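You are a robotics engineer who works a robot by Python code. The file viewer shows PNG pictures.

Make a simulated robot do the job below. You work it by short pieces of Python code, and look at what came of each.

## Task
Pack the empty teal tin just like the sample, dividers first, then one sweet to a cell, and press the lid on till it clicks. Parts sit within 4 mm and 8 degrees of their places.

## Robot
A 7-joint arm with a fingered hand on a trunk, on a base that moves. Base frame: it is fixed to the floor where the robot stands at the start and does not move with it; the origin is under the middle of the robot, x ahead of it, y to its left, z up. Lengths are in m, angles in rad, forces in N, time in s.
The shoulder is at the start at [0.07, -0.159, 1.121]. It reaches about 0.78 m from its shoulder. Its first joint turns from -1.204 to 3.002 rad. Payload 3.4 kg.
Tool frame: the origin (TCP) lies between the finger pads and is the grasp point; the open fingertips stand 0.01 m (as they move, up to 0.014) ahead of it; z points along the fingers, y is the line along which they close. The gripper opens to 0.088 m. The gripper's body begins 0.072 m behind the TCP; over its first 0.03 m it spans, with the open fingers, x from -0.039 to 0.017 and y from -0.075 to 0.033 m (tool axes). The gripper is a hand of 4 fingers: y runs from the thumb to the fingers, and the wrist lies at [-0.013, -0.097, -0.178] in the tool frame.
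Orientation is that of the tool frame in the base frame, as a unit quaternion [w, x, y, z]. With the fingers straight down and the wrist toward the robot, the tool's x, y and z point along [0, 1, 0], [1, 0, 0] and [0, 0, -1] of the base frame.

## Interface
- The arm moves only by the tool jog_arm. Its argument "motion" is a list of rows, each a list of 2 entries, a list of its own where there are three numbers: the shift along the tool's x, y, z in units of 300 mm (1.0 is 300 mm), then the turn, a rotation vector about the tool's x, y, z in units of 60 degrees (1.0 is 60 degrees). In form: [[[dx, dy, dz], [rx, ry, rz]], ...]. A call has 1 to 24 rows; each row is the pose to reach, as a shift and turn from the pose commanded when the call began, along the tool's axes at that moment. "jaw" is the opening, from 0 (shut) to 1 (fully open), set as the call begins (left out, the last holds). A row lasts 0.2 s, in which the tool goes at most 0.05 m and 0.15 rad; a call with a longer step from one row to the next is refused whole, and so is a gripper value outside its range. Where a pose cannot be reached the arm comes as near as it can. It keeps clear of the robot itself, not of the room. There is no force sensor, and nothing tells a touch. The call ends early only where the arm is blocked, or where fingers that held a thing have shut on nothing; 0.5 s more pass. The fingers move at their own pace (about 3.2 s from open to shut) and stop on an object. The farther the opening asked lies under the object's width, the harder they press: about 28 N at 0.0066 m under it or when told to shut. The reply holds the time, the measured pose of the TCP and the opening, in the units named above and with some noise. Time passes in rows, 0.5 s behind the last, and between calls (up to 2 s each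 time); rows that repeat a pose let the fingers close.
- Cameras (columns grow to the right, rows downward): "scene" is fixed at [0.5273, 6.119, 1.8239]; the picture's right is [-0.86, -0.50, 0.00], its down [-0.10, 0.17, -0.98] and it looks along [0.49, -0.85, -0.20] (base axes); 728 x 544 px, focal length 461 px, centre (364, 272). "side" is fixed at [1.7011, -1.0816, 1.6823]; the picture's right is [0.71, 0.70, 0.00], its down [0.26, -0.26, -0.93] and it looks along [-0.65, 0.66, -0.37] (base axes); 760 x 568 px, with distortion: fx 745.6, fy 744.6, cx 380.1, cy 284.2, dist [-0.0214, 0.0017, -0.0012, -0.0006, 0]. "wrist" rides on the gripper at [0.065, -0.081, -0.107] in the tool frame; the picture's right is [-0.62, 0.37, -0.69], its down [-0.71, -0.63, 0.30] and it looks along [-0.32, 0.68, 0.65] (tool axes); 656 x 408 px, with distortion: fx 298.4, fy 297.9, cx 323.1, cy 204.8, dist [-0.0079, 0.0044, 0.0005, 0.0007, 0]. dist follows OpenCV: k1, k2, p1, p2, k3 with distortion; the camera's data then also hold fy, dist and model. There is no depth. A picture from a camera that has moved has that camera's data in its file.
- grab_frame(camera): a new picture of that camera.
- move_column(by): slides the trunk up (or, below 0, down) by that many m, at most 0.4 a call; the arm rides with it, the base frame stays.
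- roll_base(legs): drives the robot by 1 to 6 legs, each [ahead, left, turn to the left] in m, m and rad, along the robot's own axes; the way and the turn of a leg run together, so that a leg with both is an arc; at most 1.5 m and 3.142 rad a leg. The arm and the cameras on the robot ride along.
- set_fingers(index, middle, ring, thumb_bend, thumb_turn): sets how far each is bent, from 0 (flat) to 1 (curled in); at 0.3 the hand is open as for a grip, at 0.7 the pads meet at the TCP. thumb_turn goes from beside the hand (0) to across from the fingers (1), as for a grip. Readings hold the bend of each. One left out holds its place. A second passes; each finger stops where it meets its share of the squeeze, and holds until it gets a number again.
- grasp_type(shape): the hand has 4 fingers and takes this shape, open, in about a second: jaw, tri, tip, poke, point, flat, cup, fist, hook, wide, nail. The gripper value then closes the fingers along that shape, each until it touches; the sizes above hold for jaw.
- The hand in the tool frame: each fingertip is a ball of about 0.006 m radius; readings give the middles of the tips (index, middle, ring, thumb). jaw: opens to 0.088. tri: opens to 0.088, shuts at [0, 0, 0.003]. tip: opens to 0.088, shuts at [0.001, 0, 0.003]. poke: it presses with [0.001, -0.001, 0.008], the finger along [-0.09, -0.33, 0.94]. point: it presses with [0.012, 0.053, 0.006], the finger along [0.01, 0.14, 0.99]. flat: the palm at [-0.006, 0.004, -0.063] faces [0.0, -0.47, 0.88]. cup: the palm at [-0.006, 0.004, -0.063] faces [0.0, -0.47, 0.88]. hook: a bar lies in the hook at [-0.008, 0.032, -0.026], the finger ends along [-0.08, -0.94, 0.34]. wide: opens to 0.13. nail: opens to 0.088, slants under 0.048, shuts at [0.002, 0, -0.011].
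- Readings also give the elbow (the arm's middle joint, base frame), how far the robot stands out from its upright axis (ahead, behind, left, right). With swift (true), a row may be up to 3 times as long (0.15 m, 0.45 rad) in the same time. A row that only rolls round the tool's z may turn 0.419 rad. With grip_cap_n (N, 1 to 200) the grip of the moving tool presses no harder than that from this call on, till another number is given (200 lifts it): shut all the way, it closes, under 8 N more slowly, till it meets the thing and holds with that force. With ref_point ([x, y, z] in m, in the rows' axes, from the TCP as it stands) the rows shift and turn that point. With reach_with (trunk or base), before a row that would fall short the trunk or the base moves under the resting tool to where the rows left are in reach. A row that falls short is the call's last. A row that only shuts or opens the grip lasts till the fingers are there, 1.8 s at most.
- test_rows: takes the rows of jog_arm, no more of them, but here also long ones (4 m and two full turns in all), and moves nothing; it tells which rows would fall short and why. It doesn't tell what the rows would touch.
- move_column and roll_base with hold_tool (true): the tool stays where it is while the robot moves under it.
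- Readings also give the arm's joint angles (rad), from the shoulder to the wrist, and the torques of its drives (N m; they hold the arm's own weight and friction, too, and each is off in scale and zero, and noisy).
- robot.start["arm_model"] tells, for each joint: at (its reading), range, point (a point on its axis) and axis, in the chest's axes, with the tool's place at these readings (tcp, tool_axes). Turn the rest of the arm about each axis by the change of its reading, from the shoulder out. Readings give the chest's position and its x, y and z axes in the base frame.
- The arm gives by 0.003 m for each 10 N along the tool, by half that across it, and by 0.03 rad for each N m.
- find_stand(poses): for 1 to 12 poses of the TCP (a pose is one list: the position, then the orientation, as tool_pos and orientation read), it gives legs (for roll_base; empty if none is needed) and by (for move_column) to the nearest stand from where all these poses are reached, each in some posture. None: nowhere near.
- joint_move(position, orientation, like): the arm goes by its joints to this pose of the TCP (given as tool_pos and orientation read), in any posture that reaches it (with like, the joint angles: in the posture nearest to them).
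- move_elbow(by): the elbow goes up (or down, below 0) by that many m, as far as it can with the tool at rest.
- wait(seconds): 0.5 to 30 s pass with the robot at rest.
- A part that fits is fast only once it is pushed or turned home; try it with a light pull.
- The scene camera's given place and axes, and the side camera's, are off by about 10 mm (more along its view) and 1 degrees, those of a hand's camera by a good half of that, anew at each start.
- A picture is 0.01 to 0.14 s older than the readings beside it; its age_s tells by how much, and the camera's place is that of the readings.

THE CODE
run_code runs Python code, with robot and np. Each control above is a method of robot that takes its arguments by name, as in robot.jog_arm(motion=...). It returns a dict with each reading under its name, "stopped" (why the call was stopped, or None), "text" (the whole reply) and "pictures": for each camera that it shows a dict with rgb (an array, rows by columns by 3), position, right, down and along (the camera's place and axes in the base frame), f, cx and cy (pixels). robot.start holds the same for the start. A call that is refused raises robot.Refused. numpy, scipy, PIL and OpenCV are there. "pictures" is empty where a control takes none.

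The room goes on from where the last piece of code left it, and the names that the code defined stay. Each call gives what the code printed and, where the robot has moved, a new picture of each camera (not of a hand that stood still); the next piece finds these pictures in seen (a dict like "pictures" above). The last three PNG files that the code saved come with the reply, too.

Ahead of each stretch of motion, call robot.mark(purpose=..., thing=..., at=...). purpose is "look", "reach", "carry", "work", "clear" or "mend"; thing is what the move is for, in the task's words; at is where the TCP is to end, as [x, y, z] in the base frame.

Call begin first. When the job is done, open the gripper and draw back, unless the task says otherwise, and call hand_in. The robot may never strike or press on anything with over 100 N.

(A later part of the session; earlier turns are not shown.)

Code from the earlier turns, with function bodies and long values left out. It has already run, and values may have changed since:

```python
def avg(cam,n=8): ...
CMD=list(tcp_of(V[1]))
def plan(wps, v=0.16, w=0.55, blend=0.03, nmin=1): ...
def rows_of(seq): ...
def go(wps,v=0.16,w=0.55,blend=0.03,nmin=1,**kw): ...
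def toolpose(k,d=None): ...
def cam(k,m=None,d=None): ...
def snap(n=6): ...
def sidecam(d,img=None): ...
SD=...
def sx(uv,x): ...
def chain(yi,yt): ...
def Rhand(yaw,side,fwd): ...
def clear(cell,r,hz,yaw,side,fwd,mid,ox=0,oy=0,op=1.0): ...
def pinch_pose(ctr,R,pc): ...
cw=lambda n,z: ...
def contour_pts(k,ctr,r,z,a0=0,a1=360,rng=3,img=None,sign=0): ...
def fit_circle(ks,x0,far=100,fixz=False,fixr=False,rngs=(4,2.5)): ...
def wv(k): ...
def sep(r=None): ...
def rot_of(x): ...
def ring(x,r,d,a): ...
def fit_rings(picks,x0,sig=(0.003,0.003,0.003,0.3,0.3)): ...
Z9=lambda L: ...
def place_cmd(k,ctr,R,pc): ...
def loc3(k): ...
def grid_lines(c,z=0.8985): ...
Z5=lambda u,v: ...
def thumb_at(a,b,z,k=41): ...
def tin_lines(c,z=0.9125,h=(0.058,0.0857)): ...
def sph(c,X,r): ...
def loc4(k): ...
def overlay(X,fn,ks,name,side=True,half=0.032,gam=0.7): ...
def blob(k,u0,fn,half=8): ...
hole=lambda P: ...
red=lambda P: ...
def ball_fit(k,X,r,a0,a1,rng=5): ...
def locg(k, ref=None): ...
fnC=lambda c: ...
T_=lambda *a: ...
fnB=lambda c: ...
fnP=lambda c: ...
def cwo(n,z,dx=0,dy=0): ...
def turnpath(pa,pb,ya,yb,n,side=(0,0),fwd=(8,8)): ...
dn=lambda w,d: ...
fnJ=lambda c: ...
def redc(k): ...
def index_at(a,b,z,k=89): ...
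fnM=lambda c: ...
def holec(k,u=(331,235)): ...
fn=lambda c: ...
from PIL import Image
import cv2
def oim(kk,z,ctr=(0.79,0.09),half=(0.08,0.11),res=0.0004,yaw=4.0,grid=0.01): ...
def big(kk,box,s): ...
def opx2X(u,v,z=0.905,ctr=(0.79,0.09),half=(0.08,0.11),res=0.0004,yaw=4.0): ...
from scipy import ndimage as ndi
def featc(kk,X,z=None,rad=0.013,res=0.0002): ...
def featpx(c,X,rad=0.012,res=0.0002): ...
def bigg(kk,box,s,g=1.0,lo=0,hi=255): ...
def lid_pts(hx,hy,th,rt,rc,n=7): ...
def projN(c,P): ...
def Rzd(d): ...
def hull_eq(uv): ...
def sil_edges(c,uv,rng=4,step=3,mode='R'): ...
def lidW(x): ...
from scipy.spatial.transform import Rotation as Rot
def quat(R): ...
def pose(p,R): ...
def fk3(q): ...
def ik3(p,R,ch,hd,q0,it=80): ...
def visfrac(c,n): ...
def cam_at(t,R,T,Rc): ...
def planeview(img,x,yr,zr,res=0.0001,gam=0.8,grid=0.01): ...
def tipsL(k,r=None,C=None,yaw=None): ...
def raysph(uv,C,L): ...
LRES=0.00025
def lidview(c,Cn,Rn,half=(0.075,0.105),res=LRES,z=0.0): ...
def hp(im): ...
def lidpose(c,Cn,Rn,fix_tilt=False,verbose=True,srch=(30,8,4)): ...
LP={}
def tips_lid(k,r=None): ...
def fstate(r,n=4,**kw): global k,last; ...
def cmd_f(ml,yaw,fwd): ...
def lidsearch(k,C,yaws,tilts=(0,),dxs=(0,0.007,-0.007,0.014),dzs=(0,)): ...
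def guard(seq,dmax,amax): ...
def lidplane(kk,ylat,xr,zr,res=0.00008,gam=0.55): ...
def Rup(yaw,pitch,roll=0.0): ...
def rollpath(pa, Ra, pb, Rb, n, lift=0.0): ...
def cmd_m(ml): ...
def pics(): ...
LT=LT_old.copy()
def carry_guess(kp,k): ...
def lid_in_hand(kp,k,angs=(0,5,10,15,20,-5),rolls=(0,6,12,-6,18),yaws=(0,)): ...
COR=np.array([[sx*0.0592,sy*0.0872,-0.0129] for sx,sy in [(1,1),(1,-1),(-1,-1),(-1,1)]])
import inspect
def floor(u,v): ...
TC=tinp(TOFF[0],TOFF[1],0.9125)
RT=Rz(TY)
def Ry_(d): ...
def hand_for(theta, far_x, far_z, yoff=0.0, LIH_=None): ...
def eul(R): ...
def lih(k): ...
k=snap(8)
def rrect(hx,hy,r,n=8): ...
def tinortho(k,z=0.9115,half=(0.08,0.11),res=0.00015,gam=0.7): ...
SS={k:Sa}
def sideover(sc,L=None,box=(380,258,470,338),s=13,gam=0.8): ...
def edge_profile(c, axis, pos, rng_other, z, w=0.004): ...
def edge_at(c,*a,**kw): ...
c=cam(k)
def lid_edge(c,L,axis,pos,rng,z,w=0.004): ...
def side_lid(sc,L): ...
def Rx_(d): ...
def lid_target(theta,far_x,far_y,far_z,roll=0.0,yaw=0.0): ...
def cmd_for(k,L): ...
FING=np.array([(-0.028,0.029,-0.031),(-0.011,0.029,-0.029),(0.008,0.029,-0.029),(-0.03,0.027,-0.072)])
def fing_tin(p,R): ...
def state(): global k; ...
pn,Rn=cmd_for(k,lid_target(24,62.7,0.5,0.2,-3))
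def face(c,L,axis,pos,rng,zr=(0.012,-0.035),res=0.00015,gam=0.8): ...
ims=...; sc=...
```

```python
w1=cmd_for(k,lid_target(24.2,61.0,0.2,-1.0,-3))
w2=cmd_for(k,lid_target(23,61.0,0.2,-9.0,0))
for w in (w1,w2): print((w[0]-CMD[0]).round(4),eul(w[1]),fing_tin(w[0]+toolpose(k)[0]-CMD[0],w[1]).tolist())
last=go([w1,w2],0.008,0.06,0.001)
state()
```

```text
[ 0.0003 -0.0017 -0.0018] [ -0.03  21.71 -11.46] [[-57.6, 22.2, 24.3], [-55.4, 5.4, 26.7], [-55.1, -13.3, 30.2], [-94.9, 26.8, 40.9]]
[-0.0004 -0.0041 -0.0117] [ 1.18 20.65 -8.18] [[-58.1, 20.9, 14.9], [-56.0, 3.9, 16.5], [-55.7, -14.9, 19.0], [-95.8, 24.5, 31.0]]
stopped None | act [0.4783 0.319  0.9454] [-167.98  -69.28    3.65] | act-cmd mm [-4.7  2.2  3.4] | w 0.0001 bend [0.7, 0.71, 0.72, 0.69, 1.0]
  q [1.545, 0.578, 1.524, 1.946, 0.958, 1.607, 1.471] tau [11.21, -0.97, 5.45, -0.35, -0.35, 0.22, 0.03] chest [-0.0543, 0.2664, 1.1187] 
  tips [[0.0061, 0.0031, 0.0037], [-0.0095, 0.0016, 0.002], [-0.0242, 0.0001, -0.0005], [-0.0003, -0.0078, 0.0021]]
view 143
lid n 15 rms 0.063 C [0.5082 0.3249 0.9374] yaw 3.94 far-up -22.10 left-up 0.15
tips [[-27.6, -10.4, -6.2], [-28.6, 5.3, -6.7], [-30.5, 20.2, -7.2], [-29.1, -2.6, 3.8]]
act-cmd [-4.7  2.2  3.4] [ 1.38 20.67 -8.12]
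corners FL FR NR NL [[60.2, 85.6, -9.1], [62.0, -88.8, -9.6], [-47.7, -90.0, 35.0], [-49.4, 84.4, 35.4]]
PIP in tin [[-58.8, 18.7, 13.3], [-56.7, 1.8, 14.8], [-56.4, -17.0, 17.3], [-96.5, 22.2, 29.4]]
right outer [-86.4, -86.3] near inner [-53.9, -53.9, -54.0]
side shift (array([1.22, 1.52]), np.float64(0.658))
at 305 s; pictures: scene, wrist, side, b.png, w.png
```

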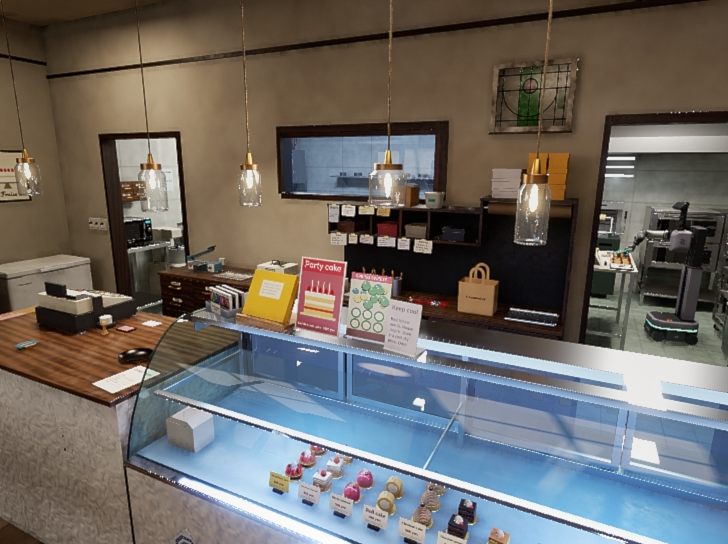

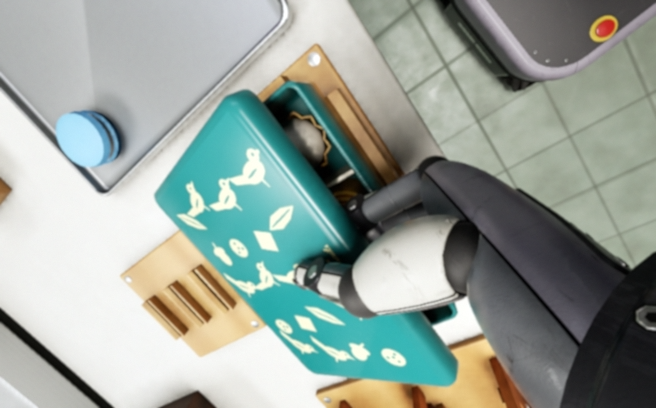

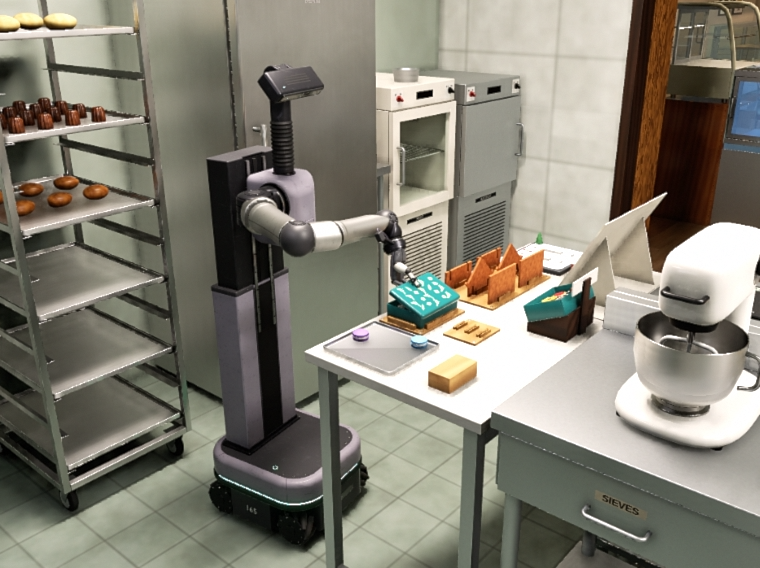

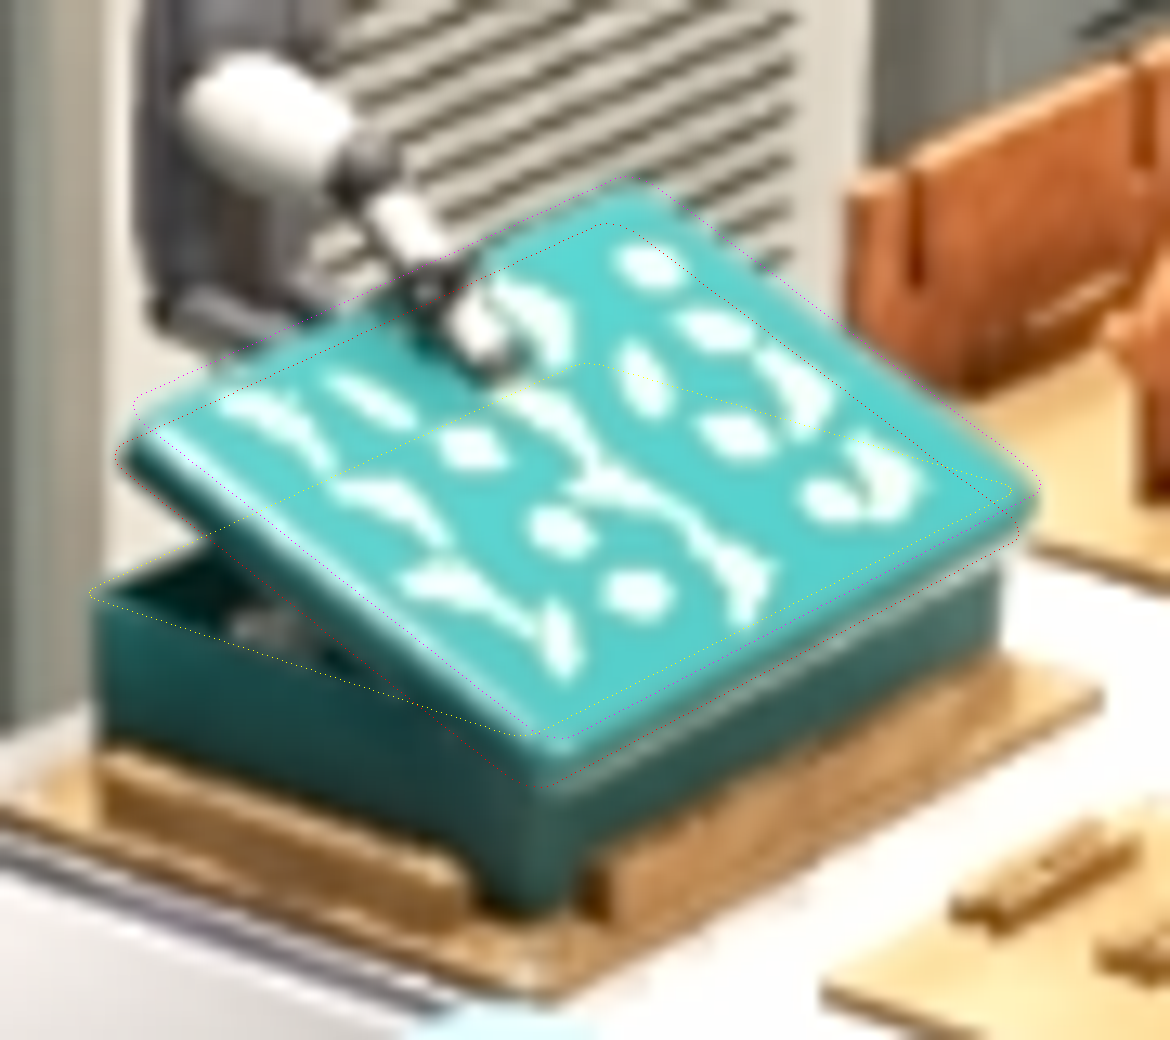

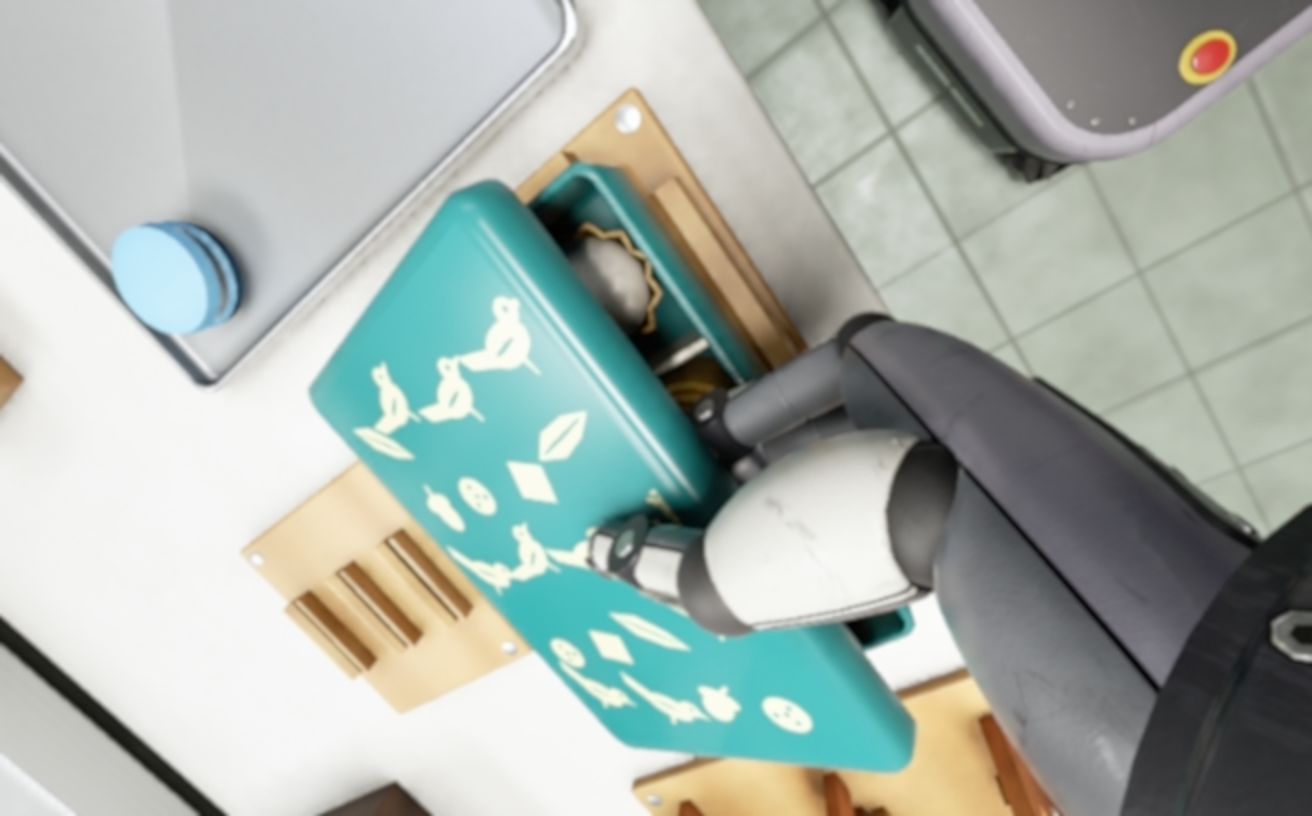

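```python
c=cam(k)
print('left outer',[float(edge_at(c,1,0.0855,(a,a+0.005),-0.0005,w=0.005)) for a in (-0.05,-0.044,-0.036)])
last=go([(CMD[0]+RT@np.array([-0.0022,0.002,0.0]),CMD[1])],0.008,0.06,0.001)
state()
tinortho(k).save('a.png')
```

```text
left outer [84.8, 84.8, 88.7]
stopped None | act [0.4772 0.3208 0.9446] [-168.13  -69.28    3.39] | act-cmd mm [-3.4  2.1  2.6] | w 0.0001 bend [0.7, 0.71, 0.72, 0.69, 1.0]
  q [1.545, 0.572, 1.524, 1.95, 0.958, 1.613, 1.478] tau [12.02, -1.11, 5.5, -0.18, -0.24, 0.18, 0.0] chest [-0.0543, 0.2664, 1.1187] 
  tips [[0.0061, 0.0031, 0.0037], [-0.0095, 0.0016, 0.002], [-0.0242, 0.0001, -0.0005], [-0.0003, -0.0078, 0.0021]]
view 144
lid n 15 rms 0.063 C [0.5073 0.3262 0.9367] yaw 3.19 far-up -21.79 left-up -0.22
tips [[-27.5, -10.3, -6.2], [-28.7, 5.4, -6.7], [-30.8, 20.3, -7.2], [-29.1, -2.5, 3.7]]
act-cmd [-3.4  2.1  2.6] [ 1.28 20.69 -8.25]
corners FL FR NR NL [[60.5, 86.3, -10.0], [60.4, -88.1, -9.4], [-49.5, -87.9, 34.6], [-49.5, 86.5, 33.9]]
PIP in tin [[-59.8, 20.5, 12.4], [-57.6, 3.6, 14.0], [-57.3, -15.2, 16.6], [-97.4, 24.1, 28.5]]
right outer [-86.0, -85.9] near inner [-53.3, -53.3, -53.4]
side shift (array([0.55, 0.63]), np.float64(0.655))
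at 306 s; pictures: scene, wrist, side, b.png, w.png, a.png
```

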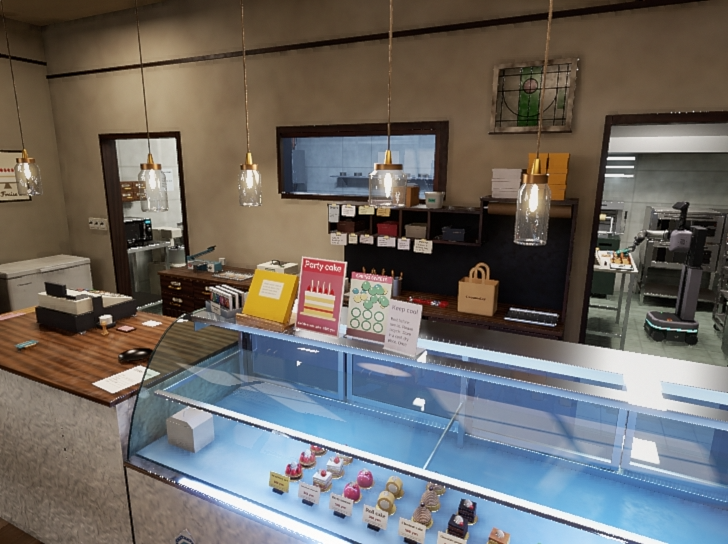

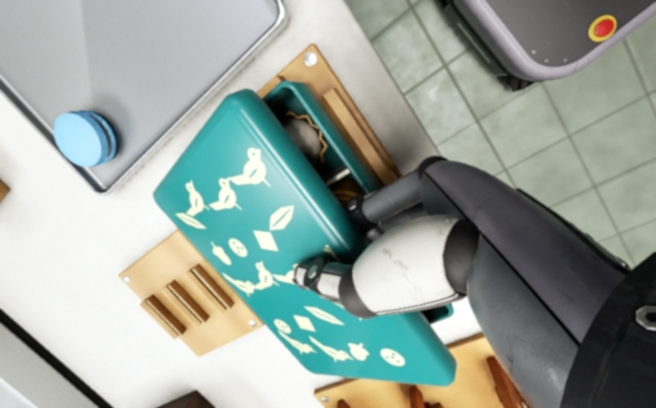

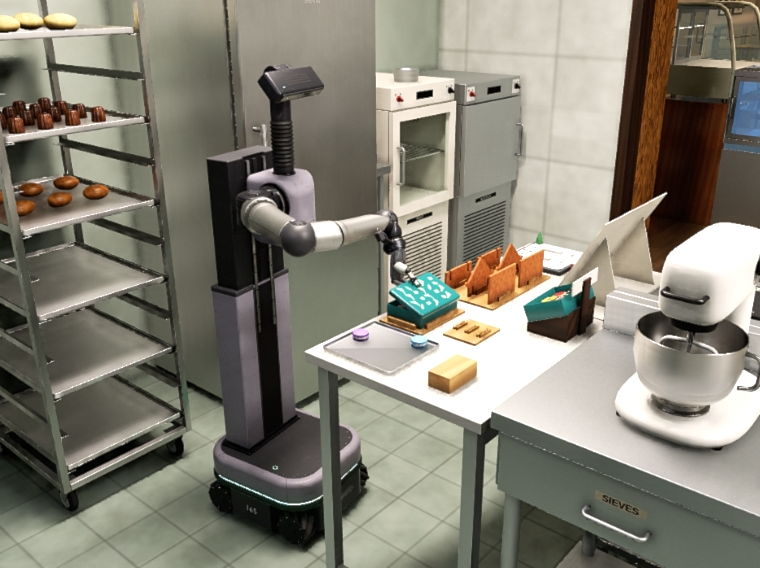

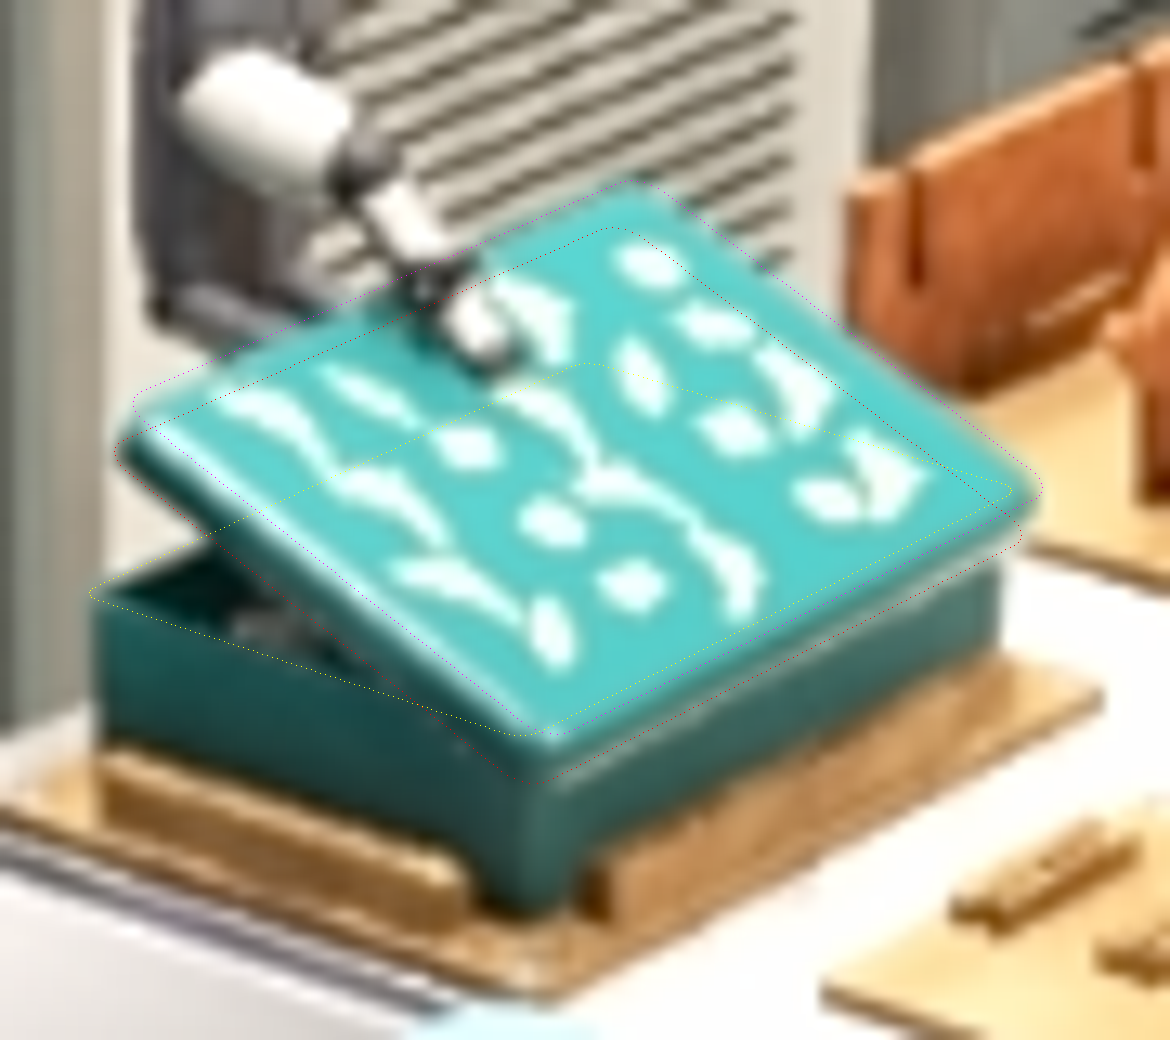

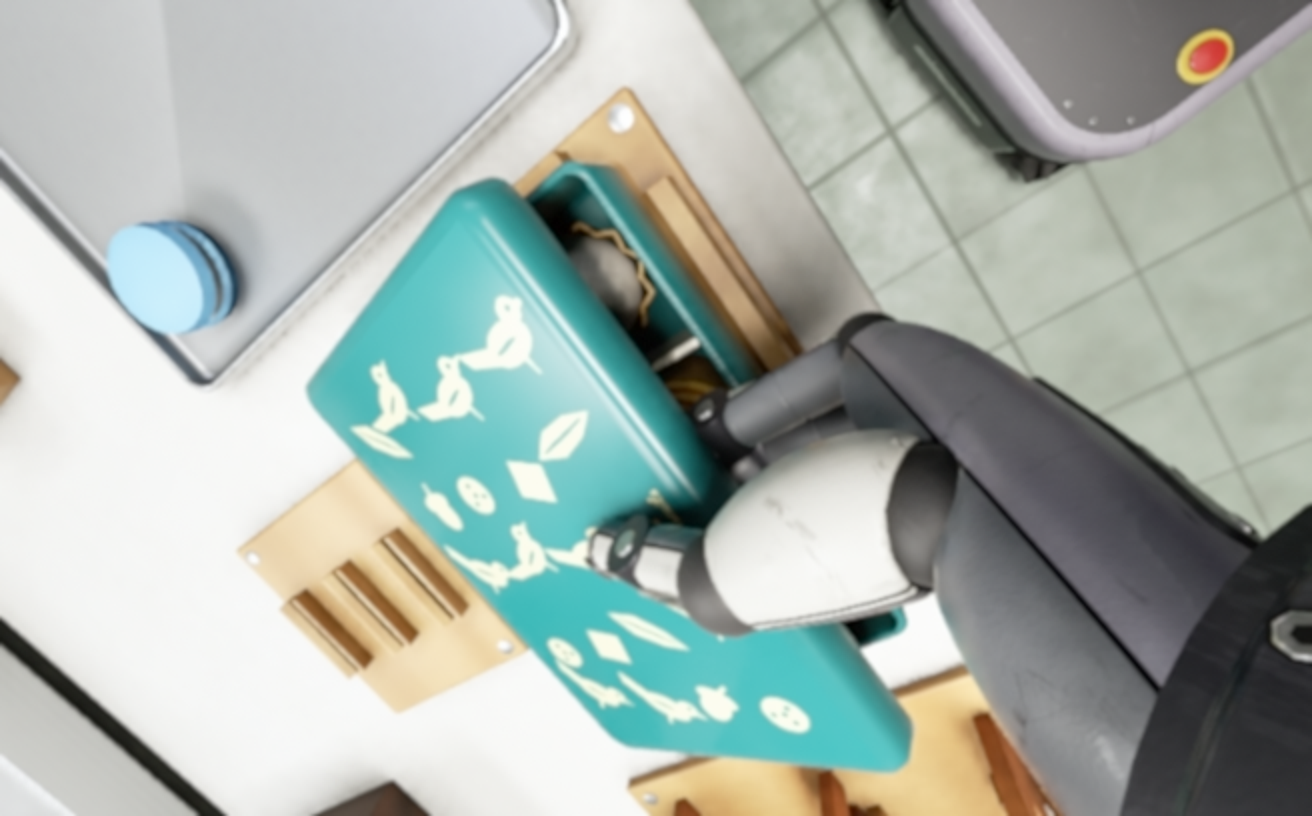

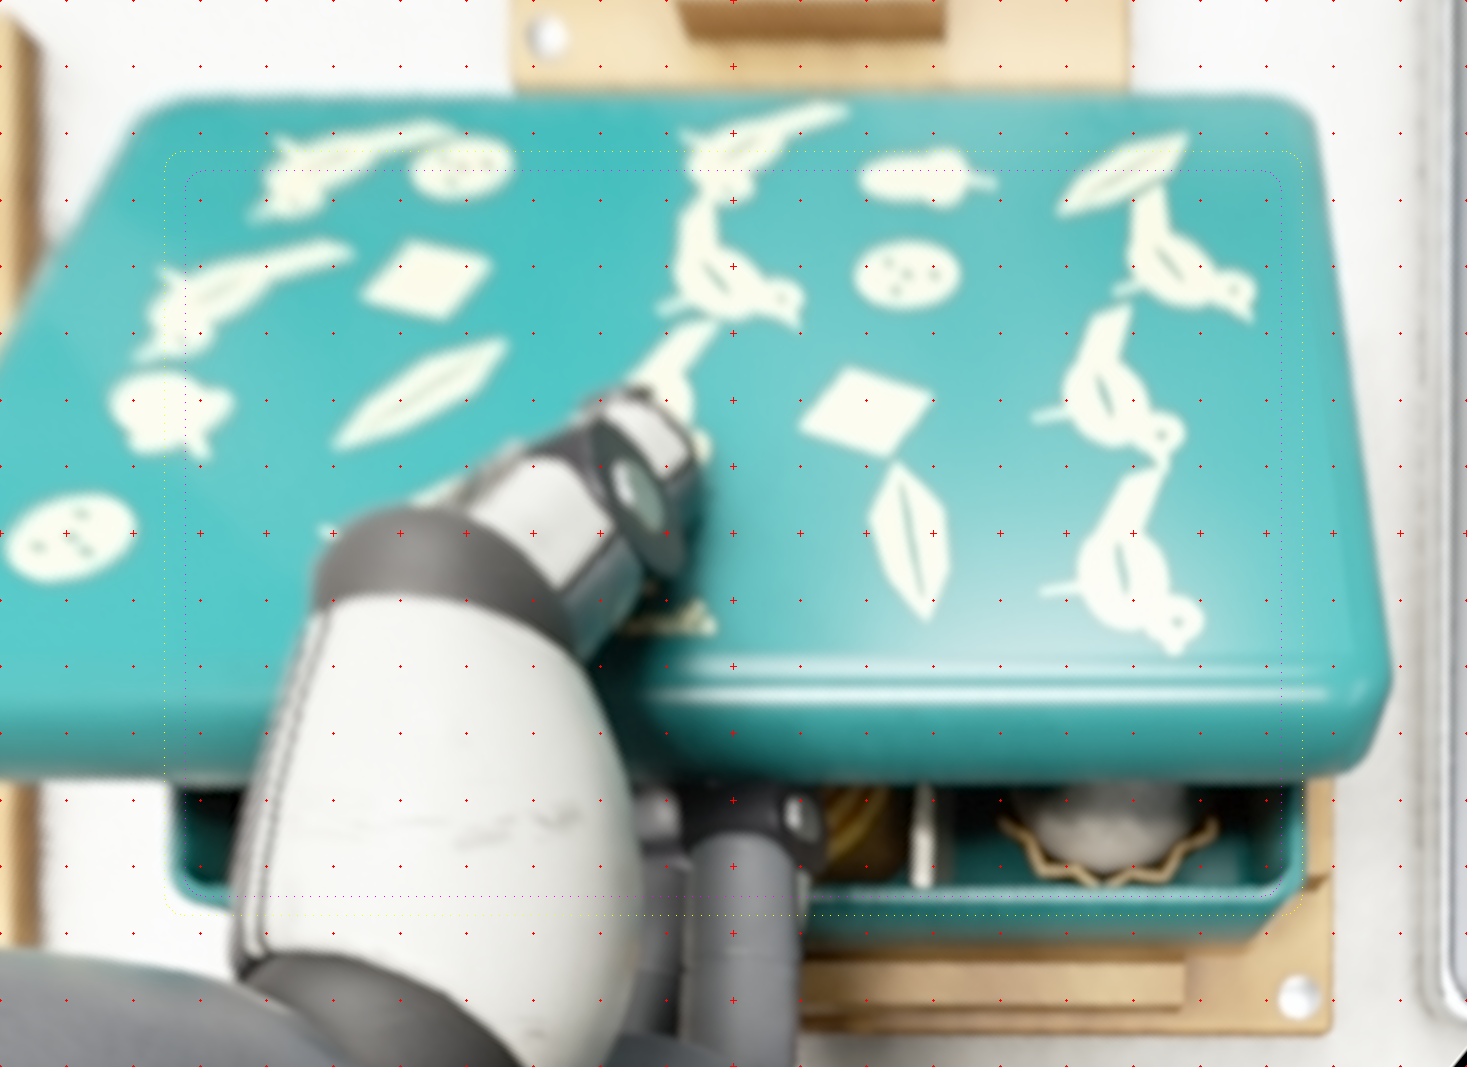

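```python
last=robot.set_fingers(thumb_bend=0.35); print(last['text'])
state()
```

```text
t: 307.4
tool_pos: [0.4759, 0.3212, 0.9427]
orientation: [-0.378, 0.628, -0.531, 0.425]
gripper_width: 0.0348
shape: fingers
bend: [0.69, 0.71, 0.72, 0.38, 1.0]
fingertips: [[0.0058, 0.0037, 0.0041], [-0.0088, 0.0035, 0.0019], [-0.0242, 0.0001, -0.0005], [-0.0051, -0.044, 0.0026]]
joint angles: [1.543, 0.571, 1.522, 1.948, 0.958, 1.611, 1.477]
joint torques: [11.61, -0.44, 5.62, -0.63, -0.35, 0.14, -0.01]
elbow: [0.318, 0.0546, 1.1096]
trunk travel left (down, up): [-0.741, 0.099]
robot x, y, heading: [-0.0583, 0.2697, 0.207]
stands out: [0.559, 0.252, 0.249, 0.345]
chest position: [-0.0543, 0.2664, 1.1187]
chest axes: [[0.9782, 0.2079, -0.0008], [-0.2079, 0.9782, 0.0009], [0.001, -0.0007, 1.0]]
view 145
lid n 13 rms 0.064 C [0.5088 0.3263 0.938 ] yaw 3.10 far-up -23.08 left-up -0.07
tips [[-29.1, -9.6, -9.3], [-30.8, 5.0, -11.0], [-32.8, 20.7, -9.7], [-32.0, 7.4, 36.5]]
act-cmd [-4.6  2.6  2.9] [ 1.34 20.73 -8.12]
corners FL FR NR NL [[61.4, 86.2, -9.7], [60.9, -88.2, -9.5], [-48.0, -87.8, 36.9], [-47.5, 86.6, 36.7]]
PIP in tin [[-61.0, 21.1, 12.9], [-58.8, 4.2, 14.4], [-58.5, -14.6, 16.9], [-98.6, 24.6, 29.0]]
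right outer [-86.1, -86.0] near inner [-54.5, -54.3, -54.5]
side shift (array([1.56, 1.9 ]), np.float64(0.666))
at 307 s; pictures: scene, wrist, side, b.png, w.png
```

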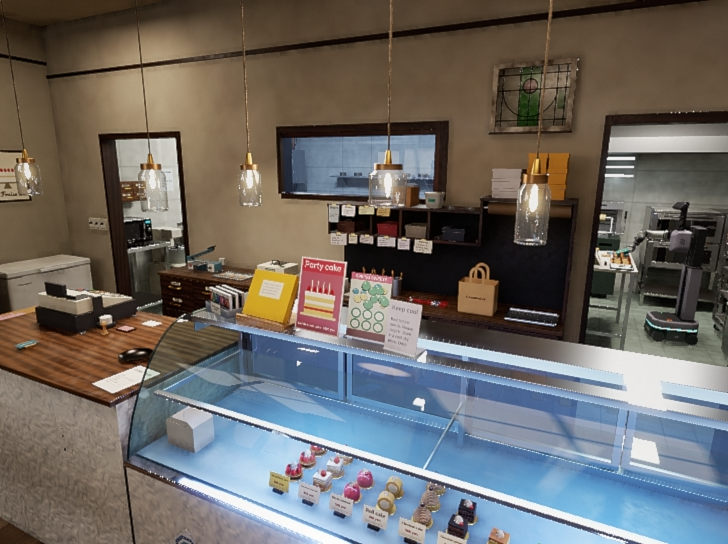

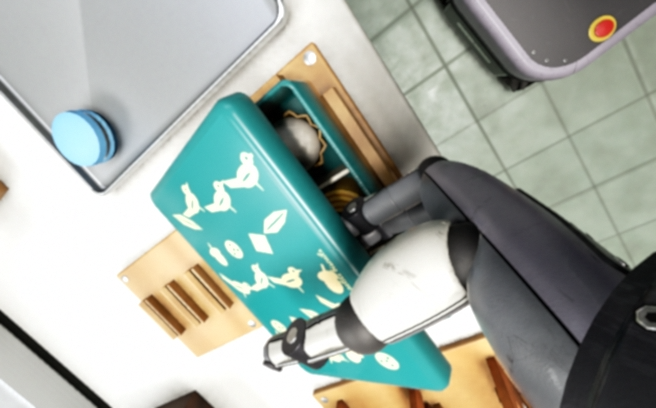

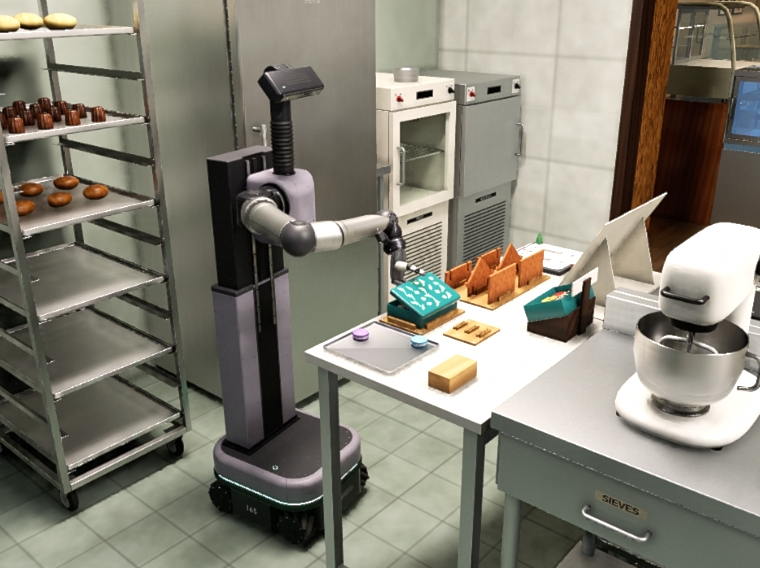

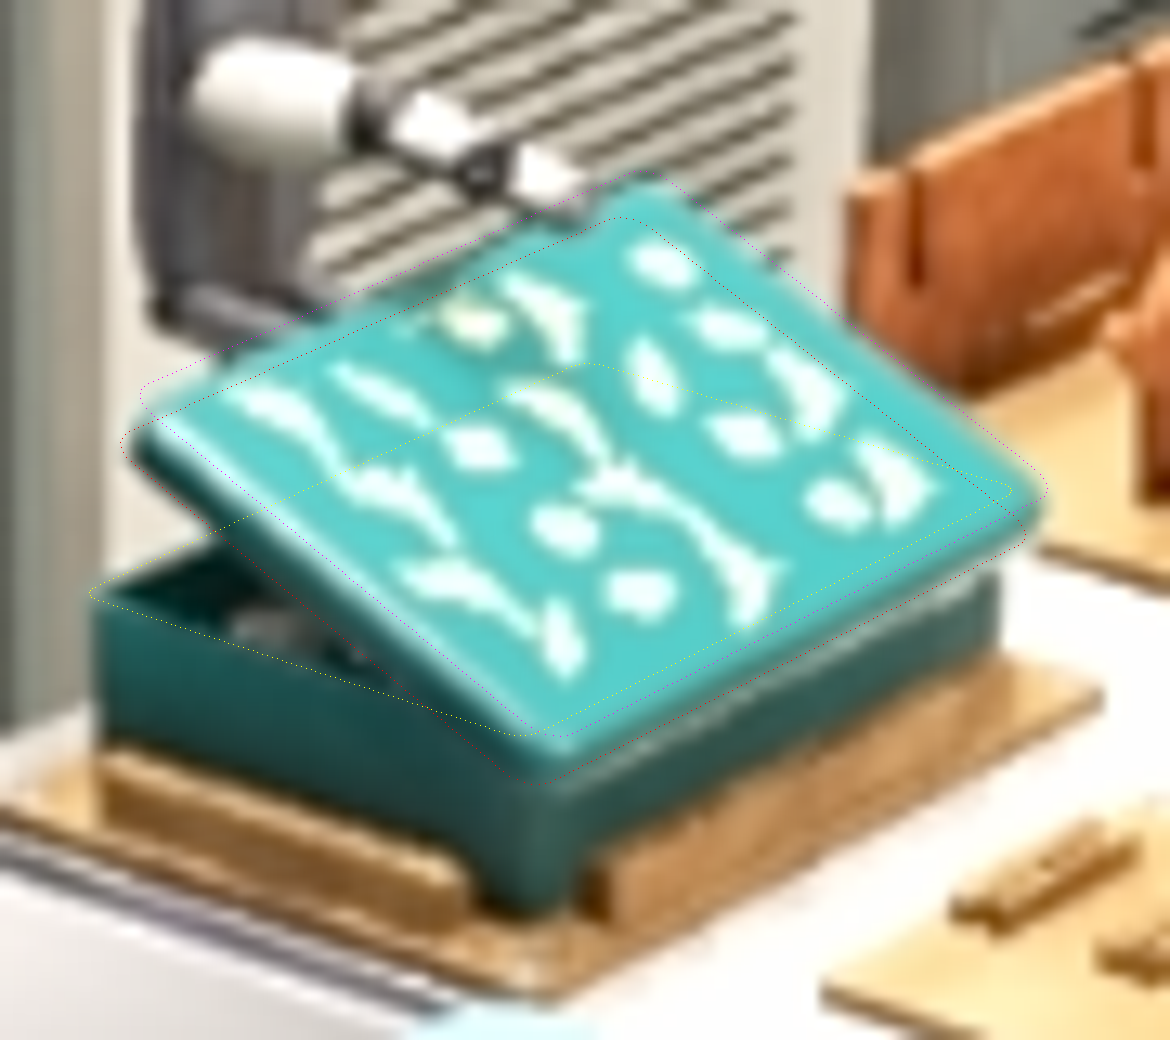

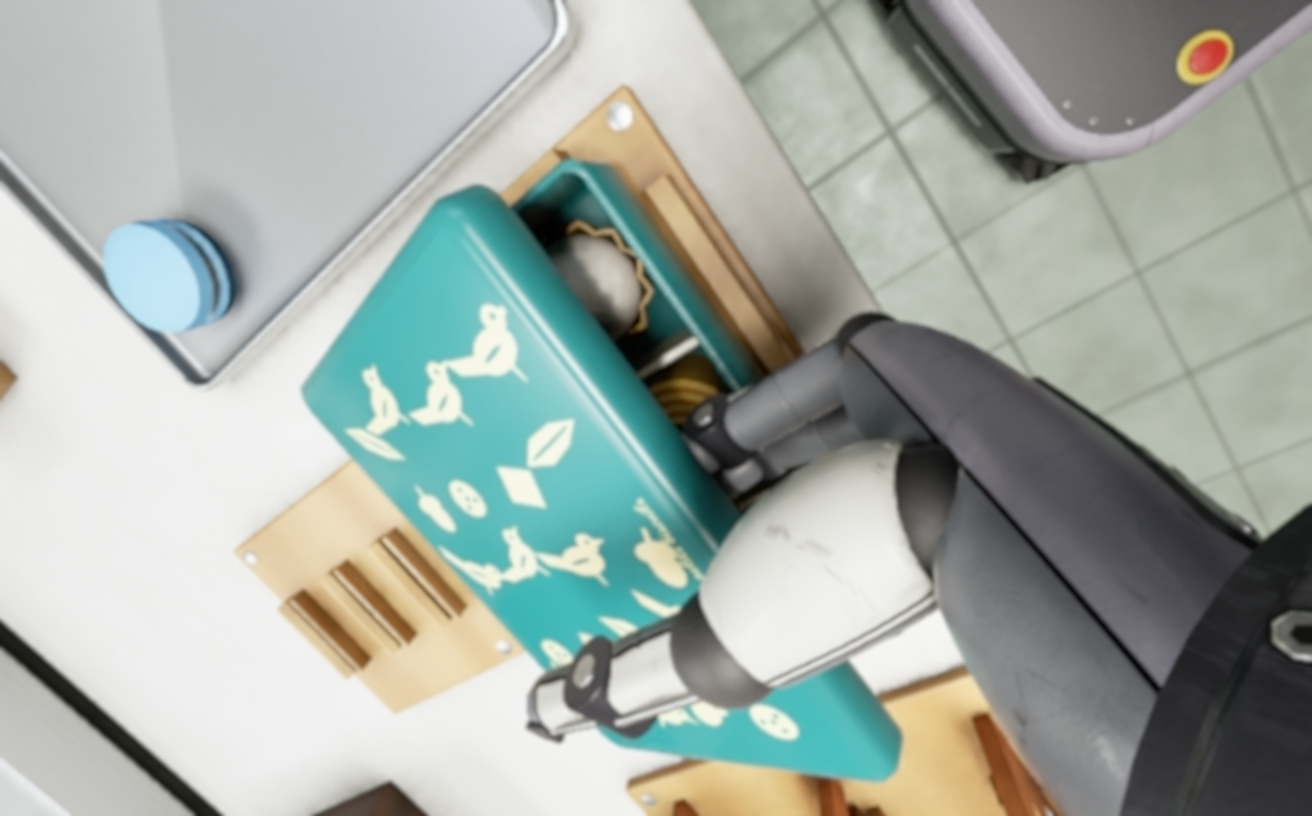

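```python
TIPS=np.array(last['fingertips'])[:3]; tm=TIPS.mean(0)
BIAS=np.array([-0.0040,0.0028,0.0015])   # true tool place minus command, judged against the tin
def pose_tip(x,z,pitch,roll,yaw=3.3,y=5.0):
    R=Rup(yaw,pitch,roll); return TC+RT@np.array([x,y,z])/1000-R@tm-BIAS,R
def chain(p,R):
    out=[]
    for i,tp in enumerate(TIPS):
        pip=FING[2-i]; dip=np.array([tp[0]*0.75+pip[0]*0.25,tp[1]+0.0125,tp[2]-0.006]); mcp=np.array([pip[0],0.027,-0.072])
        P=np.vstack([np.linspace(tp,dip,8),np.linspace(dip,pip,14),np.linspace(pip,mcp,20)]); rr=np.r_[np.linspace(6,7,8),np.linspace(7,8,14),np.full(20,8.5)]
        out.append(np.c_[(P@R.T+p+BIAS-TC)@RT*1000,rr])
    return out
def clr(p,R):
    Q=np.vstack(chain(p,R)); dx=np.maximum(0,np.maximum(-57.3-Q[:,0],Q[:,0]+54.4)); dz=np.maximum(0,Q[:,2])
    return (np.hypot(dx,dz)-Q[:,3]).min().round(1)
print([q[0,:3].round(1).tolist() for q in chain(*CMD)],clr(*CMD))
wps=[pose_tip(-33,22,35,-5,1.5),pose_tip(-44,15.5,45,-2,0),pose_tip(-54,11.0,45,-2,0)]
for p,R in plan(wps,0.018,0.22,0.004): print([q[0,[0,2]].round(1).tolist() for q in chain(p,R)],clr(p,R),eul(R))
```

```text
[[-18.0, -10.1, 26.9], [-20.2, 4.5, 25.9], [-21.4, 20.3, 27.9]] 3.2
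[[-18.5, 26.7], [-20.7, 25.8], [-21.9, 27.7]] 3.6 [ 1.18 21.2  -8.07]
[[-20.1, 26.0], [-22.3, 25.2], [-23.4, 27.3]] 5.0 [ 1.17 22.86 -7.72]
[[-22.3, 24.9], [-24.4, 24.4], [-25.4, 26.7]] 6.6 [ 1.18 25.19 -7.23]
[[-24.5, 23.9], [-26.6, 23.6], [-27.4, 26.1]] 7.5 [ 1.22 27.53 -6.72]
[[-26.7, 22.9], [-28.8, 22.8], [-29.5, 25.5]] 8.0 [ 1.28 29.87 -6.2 ]
[[-28.9, 21.9], [-31.0, 22.0], [-31.5, 24.9]] 8.1 [ 1.36 32.2  -5.67]
[[-31.3, 20.8], [-33.2, 21.1], [-33.5, 24.1]] 7.9 [ 1.36 34.51 -5.09]
[[-33.8, 19.4], [-35.5, 19.9], [-35.6, 23.1]] 7.2 [ 1.18 36.76 -4.47]
[[-36.4, 17.8], [-38.0, 18.6], [-37.7, 21.9]] 5.8 [ 0.85 38.97 -3.82]
[[-39.1, 16.1], [-40.5, 17.1], [-39.8, 20.6]] 4.0 [ 0.51 41.18 -3.16]
[[-41.8, 14.5], [-43.0, 15.7], [-42.0, 19.4]] 2.6 [ 0.22 43.27 -2.53]
[[-44.7, 13.0], [-45.7, 14.3], [-44.5, 18.0]] 1.4 [ 0.05 44.59 -2.13]
[[-47.7, 11.6], [-48.7, 12.9], [-47.5, 16.6]] 0.9 [-0. 45. -2.]
[[-50.8, 10.2], [-51.8, 11.5], [-50.6, 15.3]] 0.8 [-0. 45. -2.]
[[-53.0, 9.2], [-54.0, 10.5], [-52.8, 14.3]] 0.8 [-0. 45. -2.]
[[-53.8, 8.9], [-54.7, 10.2], [-53.5, 13.9]] 0.8 [-0. 45. -2.]
at 307 s; pictures: none, as the robot has not moved
```

```python
def pose_tip(x,z,pitch,rho,y=5.0,yaw=0.0):
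    R=RT@Rzd(yaw)@Rx_(rho)@Rup(0,pitch,0); return TC+RT@np.array([x,y,z])/1000-R@tm-BIAS,R
wps=[pose_tip(-33,22.5,35,-8.5,yaw=0.5),pose_tip(-44,16.5,45,-9),pose_tip(-54,11.8,45,-9)]
for p,R in plan(wps,0.018,0.22,0.004): print([q[0,[0,2]].round(1).tolist() for q in chain(p,R)],clr(p,R),eul(R))
print(robot.test_rows(motion=rows_of(plan(wps,0.018,0.22,0.004)))['text'])
```

```text
[[-18.6, 26.7], [-20.8, 25.8], [-22.0, 27.7]] 3.6 [ 1.06 21.25 -8.25]
[[-20.3, 26.1], [-22.5, 25.2], [-23.5, 27.1]] 5.0 [ 0.69 23.03 -8.47]
[[-22.7, 25.3], [-24.8, 24.4], [-25.7, 26.4]] 6.5 [ 0.16 25.45 -8.8 ]
[[-25.1, 24.5], [-27.1, 23.7], [-27.8, 25.6]] 7.6 [-0.4  27.87 -9.15]
[[-27.5, 23.7], [-29.4, 22.9], [-29.9, 24.8]] 8.4 [-0.98 30.29 -9.55]
[[-29.9, 22.9], [-31.8, 22.2], [-32.1, 24.0]] 8.5 [-1.61 32.71 -9.98]
[[-32.5, 21.9], [-34.3, 21.2], [-34.4, 23.0]] 8.2 [ -2.3   35.11 -10.43]
[[-35.2, 20.6], [-36.9, 19.9], [-36.8, 21.6]] 7.3 [ -3.06  37.51 -10.92]
[[-38.0, 19.1], [-39.6, 18.4], [-39.3, 20.2]] 5.9 [ -3.89  39.89 -11.45]
[[-40.9, 17.6], [-42.4, 17.0], [-41.9, 18.7]] 4.9 [ -4.76  42.22 -12.04]
[[-43.8, 16.1], [-45.3, 15.5], [-44.6, 17.2]] 3.8 [ -5.37  43.76 -12.47]
[[-47.0, 14.6], [-48.4, 14.0], [-47.7, 15.7]] 3.3 [ -5.59  44.3  -12.63]
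[[-50.2, 13.1], [-51.6, 12.5], [-50.9, 14.2]] 3.2 [ -5.59  44.3  -12.63]
[[-52.5, 12.0], [-53.9, 11.4], [-53.2, 13.1]] 3.1 [ -5.59  44.3  -12.63]
[[-53.3, 11.7], [-54.7, 11.1], [-54.0, 12.7]] 3.1 [ -5.59  44.3  -12.63]
every row is in reach
fingertips at the last pose, as now bent (base frame): [[0.443, 0.313, 0.924], [0.442, 0.328, 0.923], [0.442, 0.343, 0.925], [0.476, 0.331, 0.958]]
at 307 s; pictures: scene, wrist, side
```

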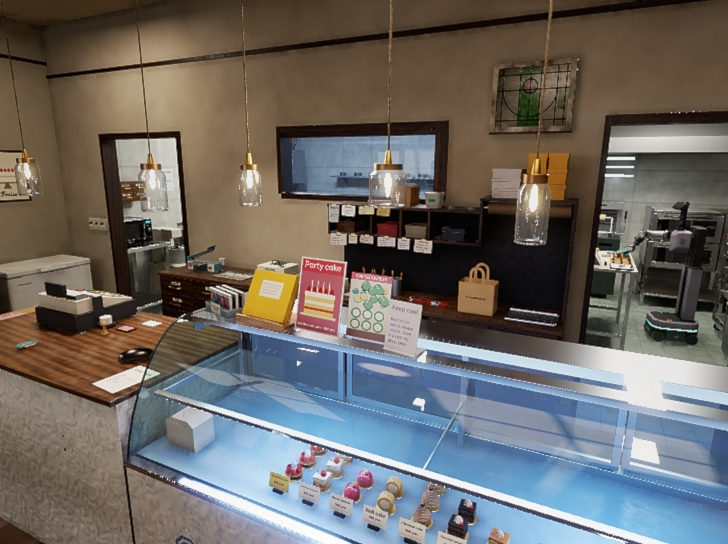

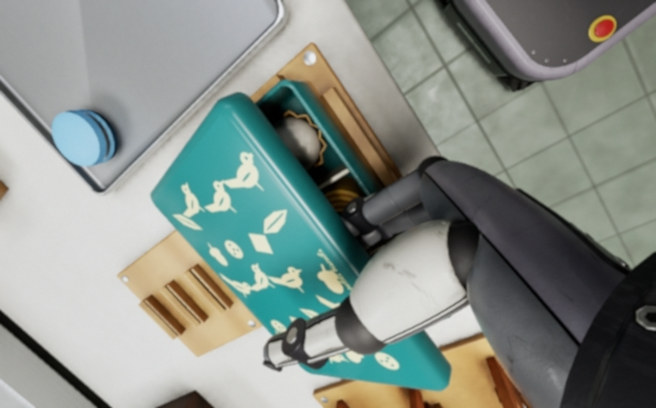

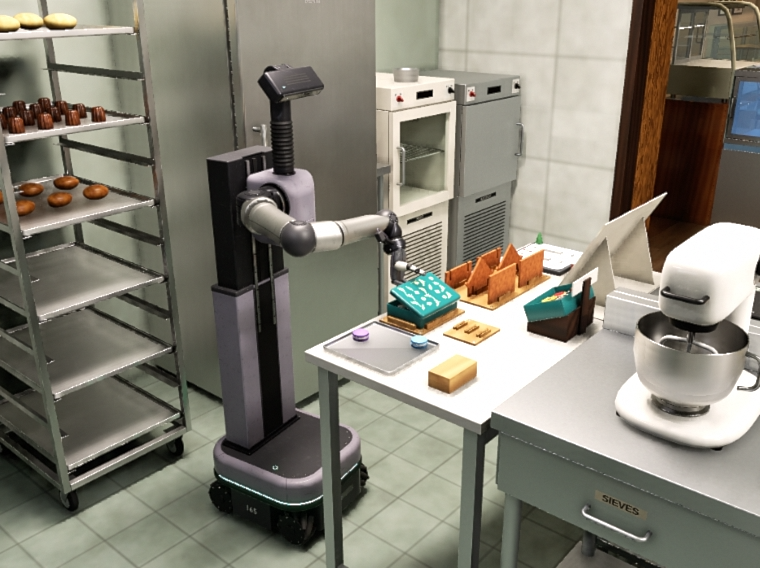

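```python
def state2(guesses):
    global k
    k=snap(8); c=cam(k)
    for g in guesses:
        try:
            o=lidpose(c,*g,srch=(34,20,20,8,4),verbose=False)
            if np.linalg.norm(o[0]-g[0])<0.025: LP[k]=lidpose(c,*o,srch=(8,4)); break
        except Exception as e: pass
    t,R=toolpose(k)
    print('tips in tin',((np.array(last['fingertips'])@R.T+t-TC)@RT*1000).round(1).tolist()); print('act-cmd',((t-CMD[0])*1000).round(1),eul(R))
    SS[k]=avg('side',16); sc=sidecam(SD,SS[k])
    if k in LP:
        print('corners FL FR NR NL',((COR@LP[k][1].T+LP[k][0]-TC)@RT*1000).round(1).tolist()); print('side shift',side_lid(sc,LP[k]))
    sideover(sc,LP.get(k)).save('b.png'); bigg(k,(0,0,656,408),2,0.75).save('w.png')
wps[-1]=pose_tip(-51,13.2,45,-9)
last=go(wps,0.018,0.22,0.004)
state2([lid_target(a,60.4,-0.8,-9.6) for a in (15,10,20,5,0)])
```

```text
stopped None | act [0.4471 0.3193 0.9328] [-175.14  -45.57   -5.57] | act-cmd mm [-3.6  2.1  4.2] | w 0.0345 bend [0.69, 0.71, 0.72, 0.37, 1.0]
  q [1.525, 0.496, 1.635, 1.738, 1.368, 1.749, 1.358] tau [11.89, -0.01, 5.43, -0.36, -0.11, 0.16, 0.04] chest [-0.0543, 0.2664, 1.1168] 
  tips [[0.0057, 0.0031, 0.0032], [-0.0088, 0.0035, 0.0019], [-0.0242, 0.0001, -0.0005], [-0.0051, -0.044, 0.0026]]
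view 146
lid n 8 rms 0.06 C [0.5197 0.3265 0.9232] yaw 2.89 far-up -6.16 left-up -0.33
tips in tin [[-50.1, -10.6, 16.8], [-51.4, 3.9, 15.1], [-50.7, 19.7, 16.7], [-17.4, 5.5, 48.4]]
act-cmd [-3.6  2.1  4.2] [ -5.43  44.16 -12.63]
corners FL FR NR NL [[80.8, 85.5, -9.0], [79.6, -88.9, -8.0], [-38.1, -88.1, 4.7], [-36.9, 86.3, 3.7]]
side shift (array([2.14, 2.63]), np.float64(0.613))
at 310 s; pictures: scene, wrist, side, b.png, w.png
```

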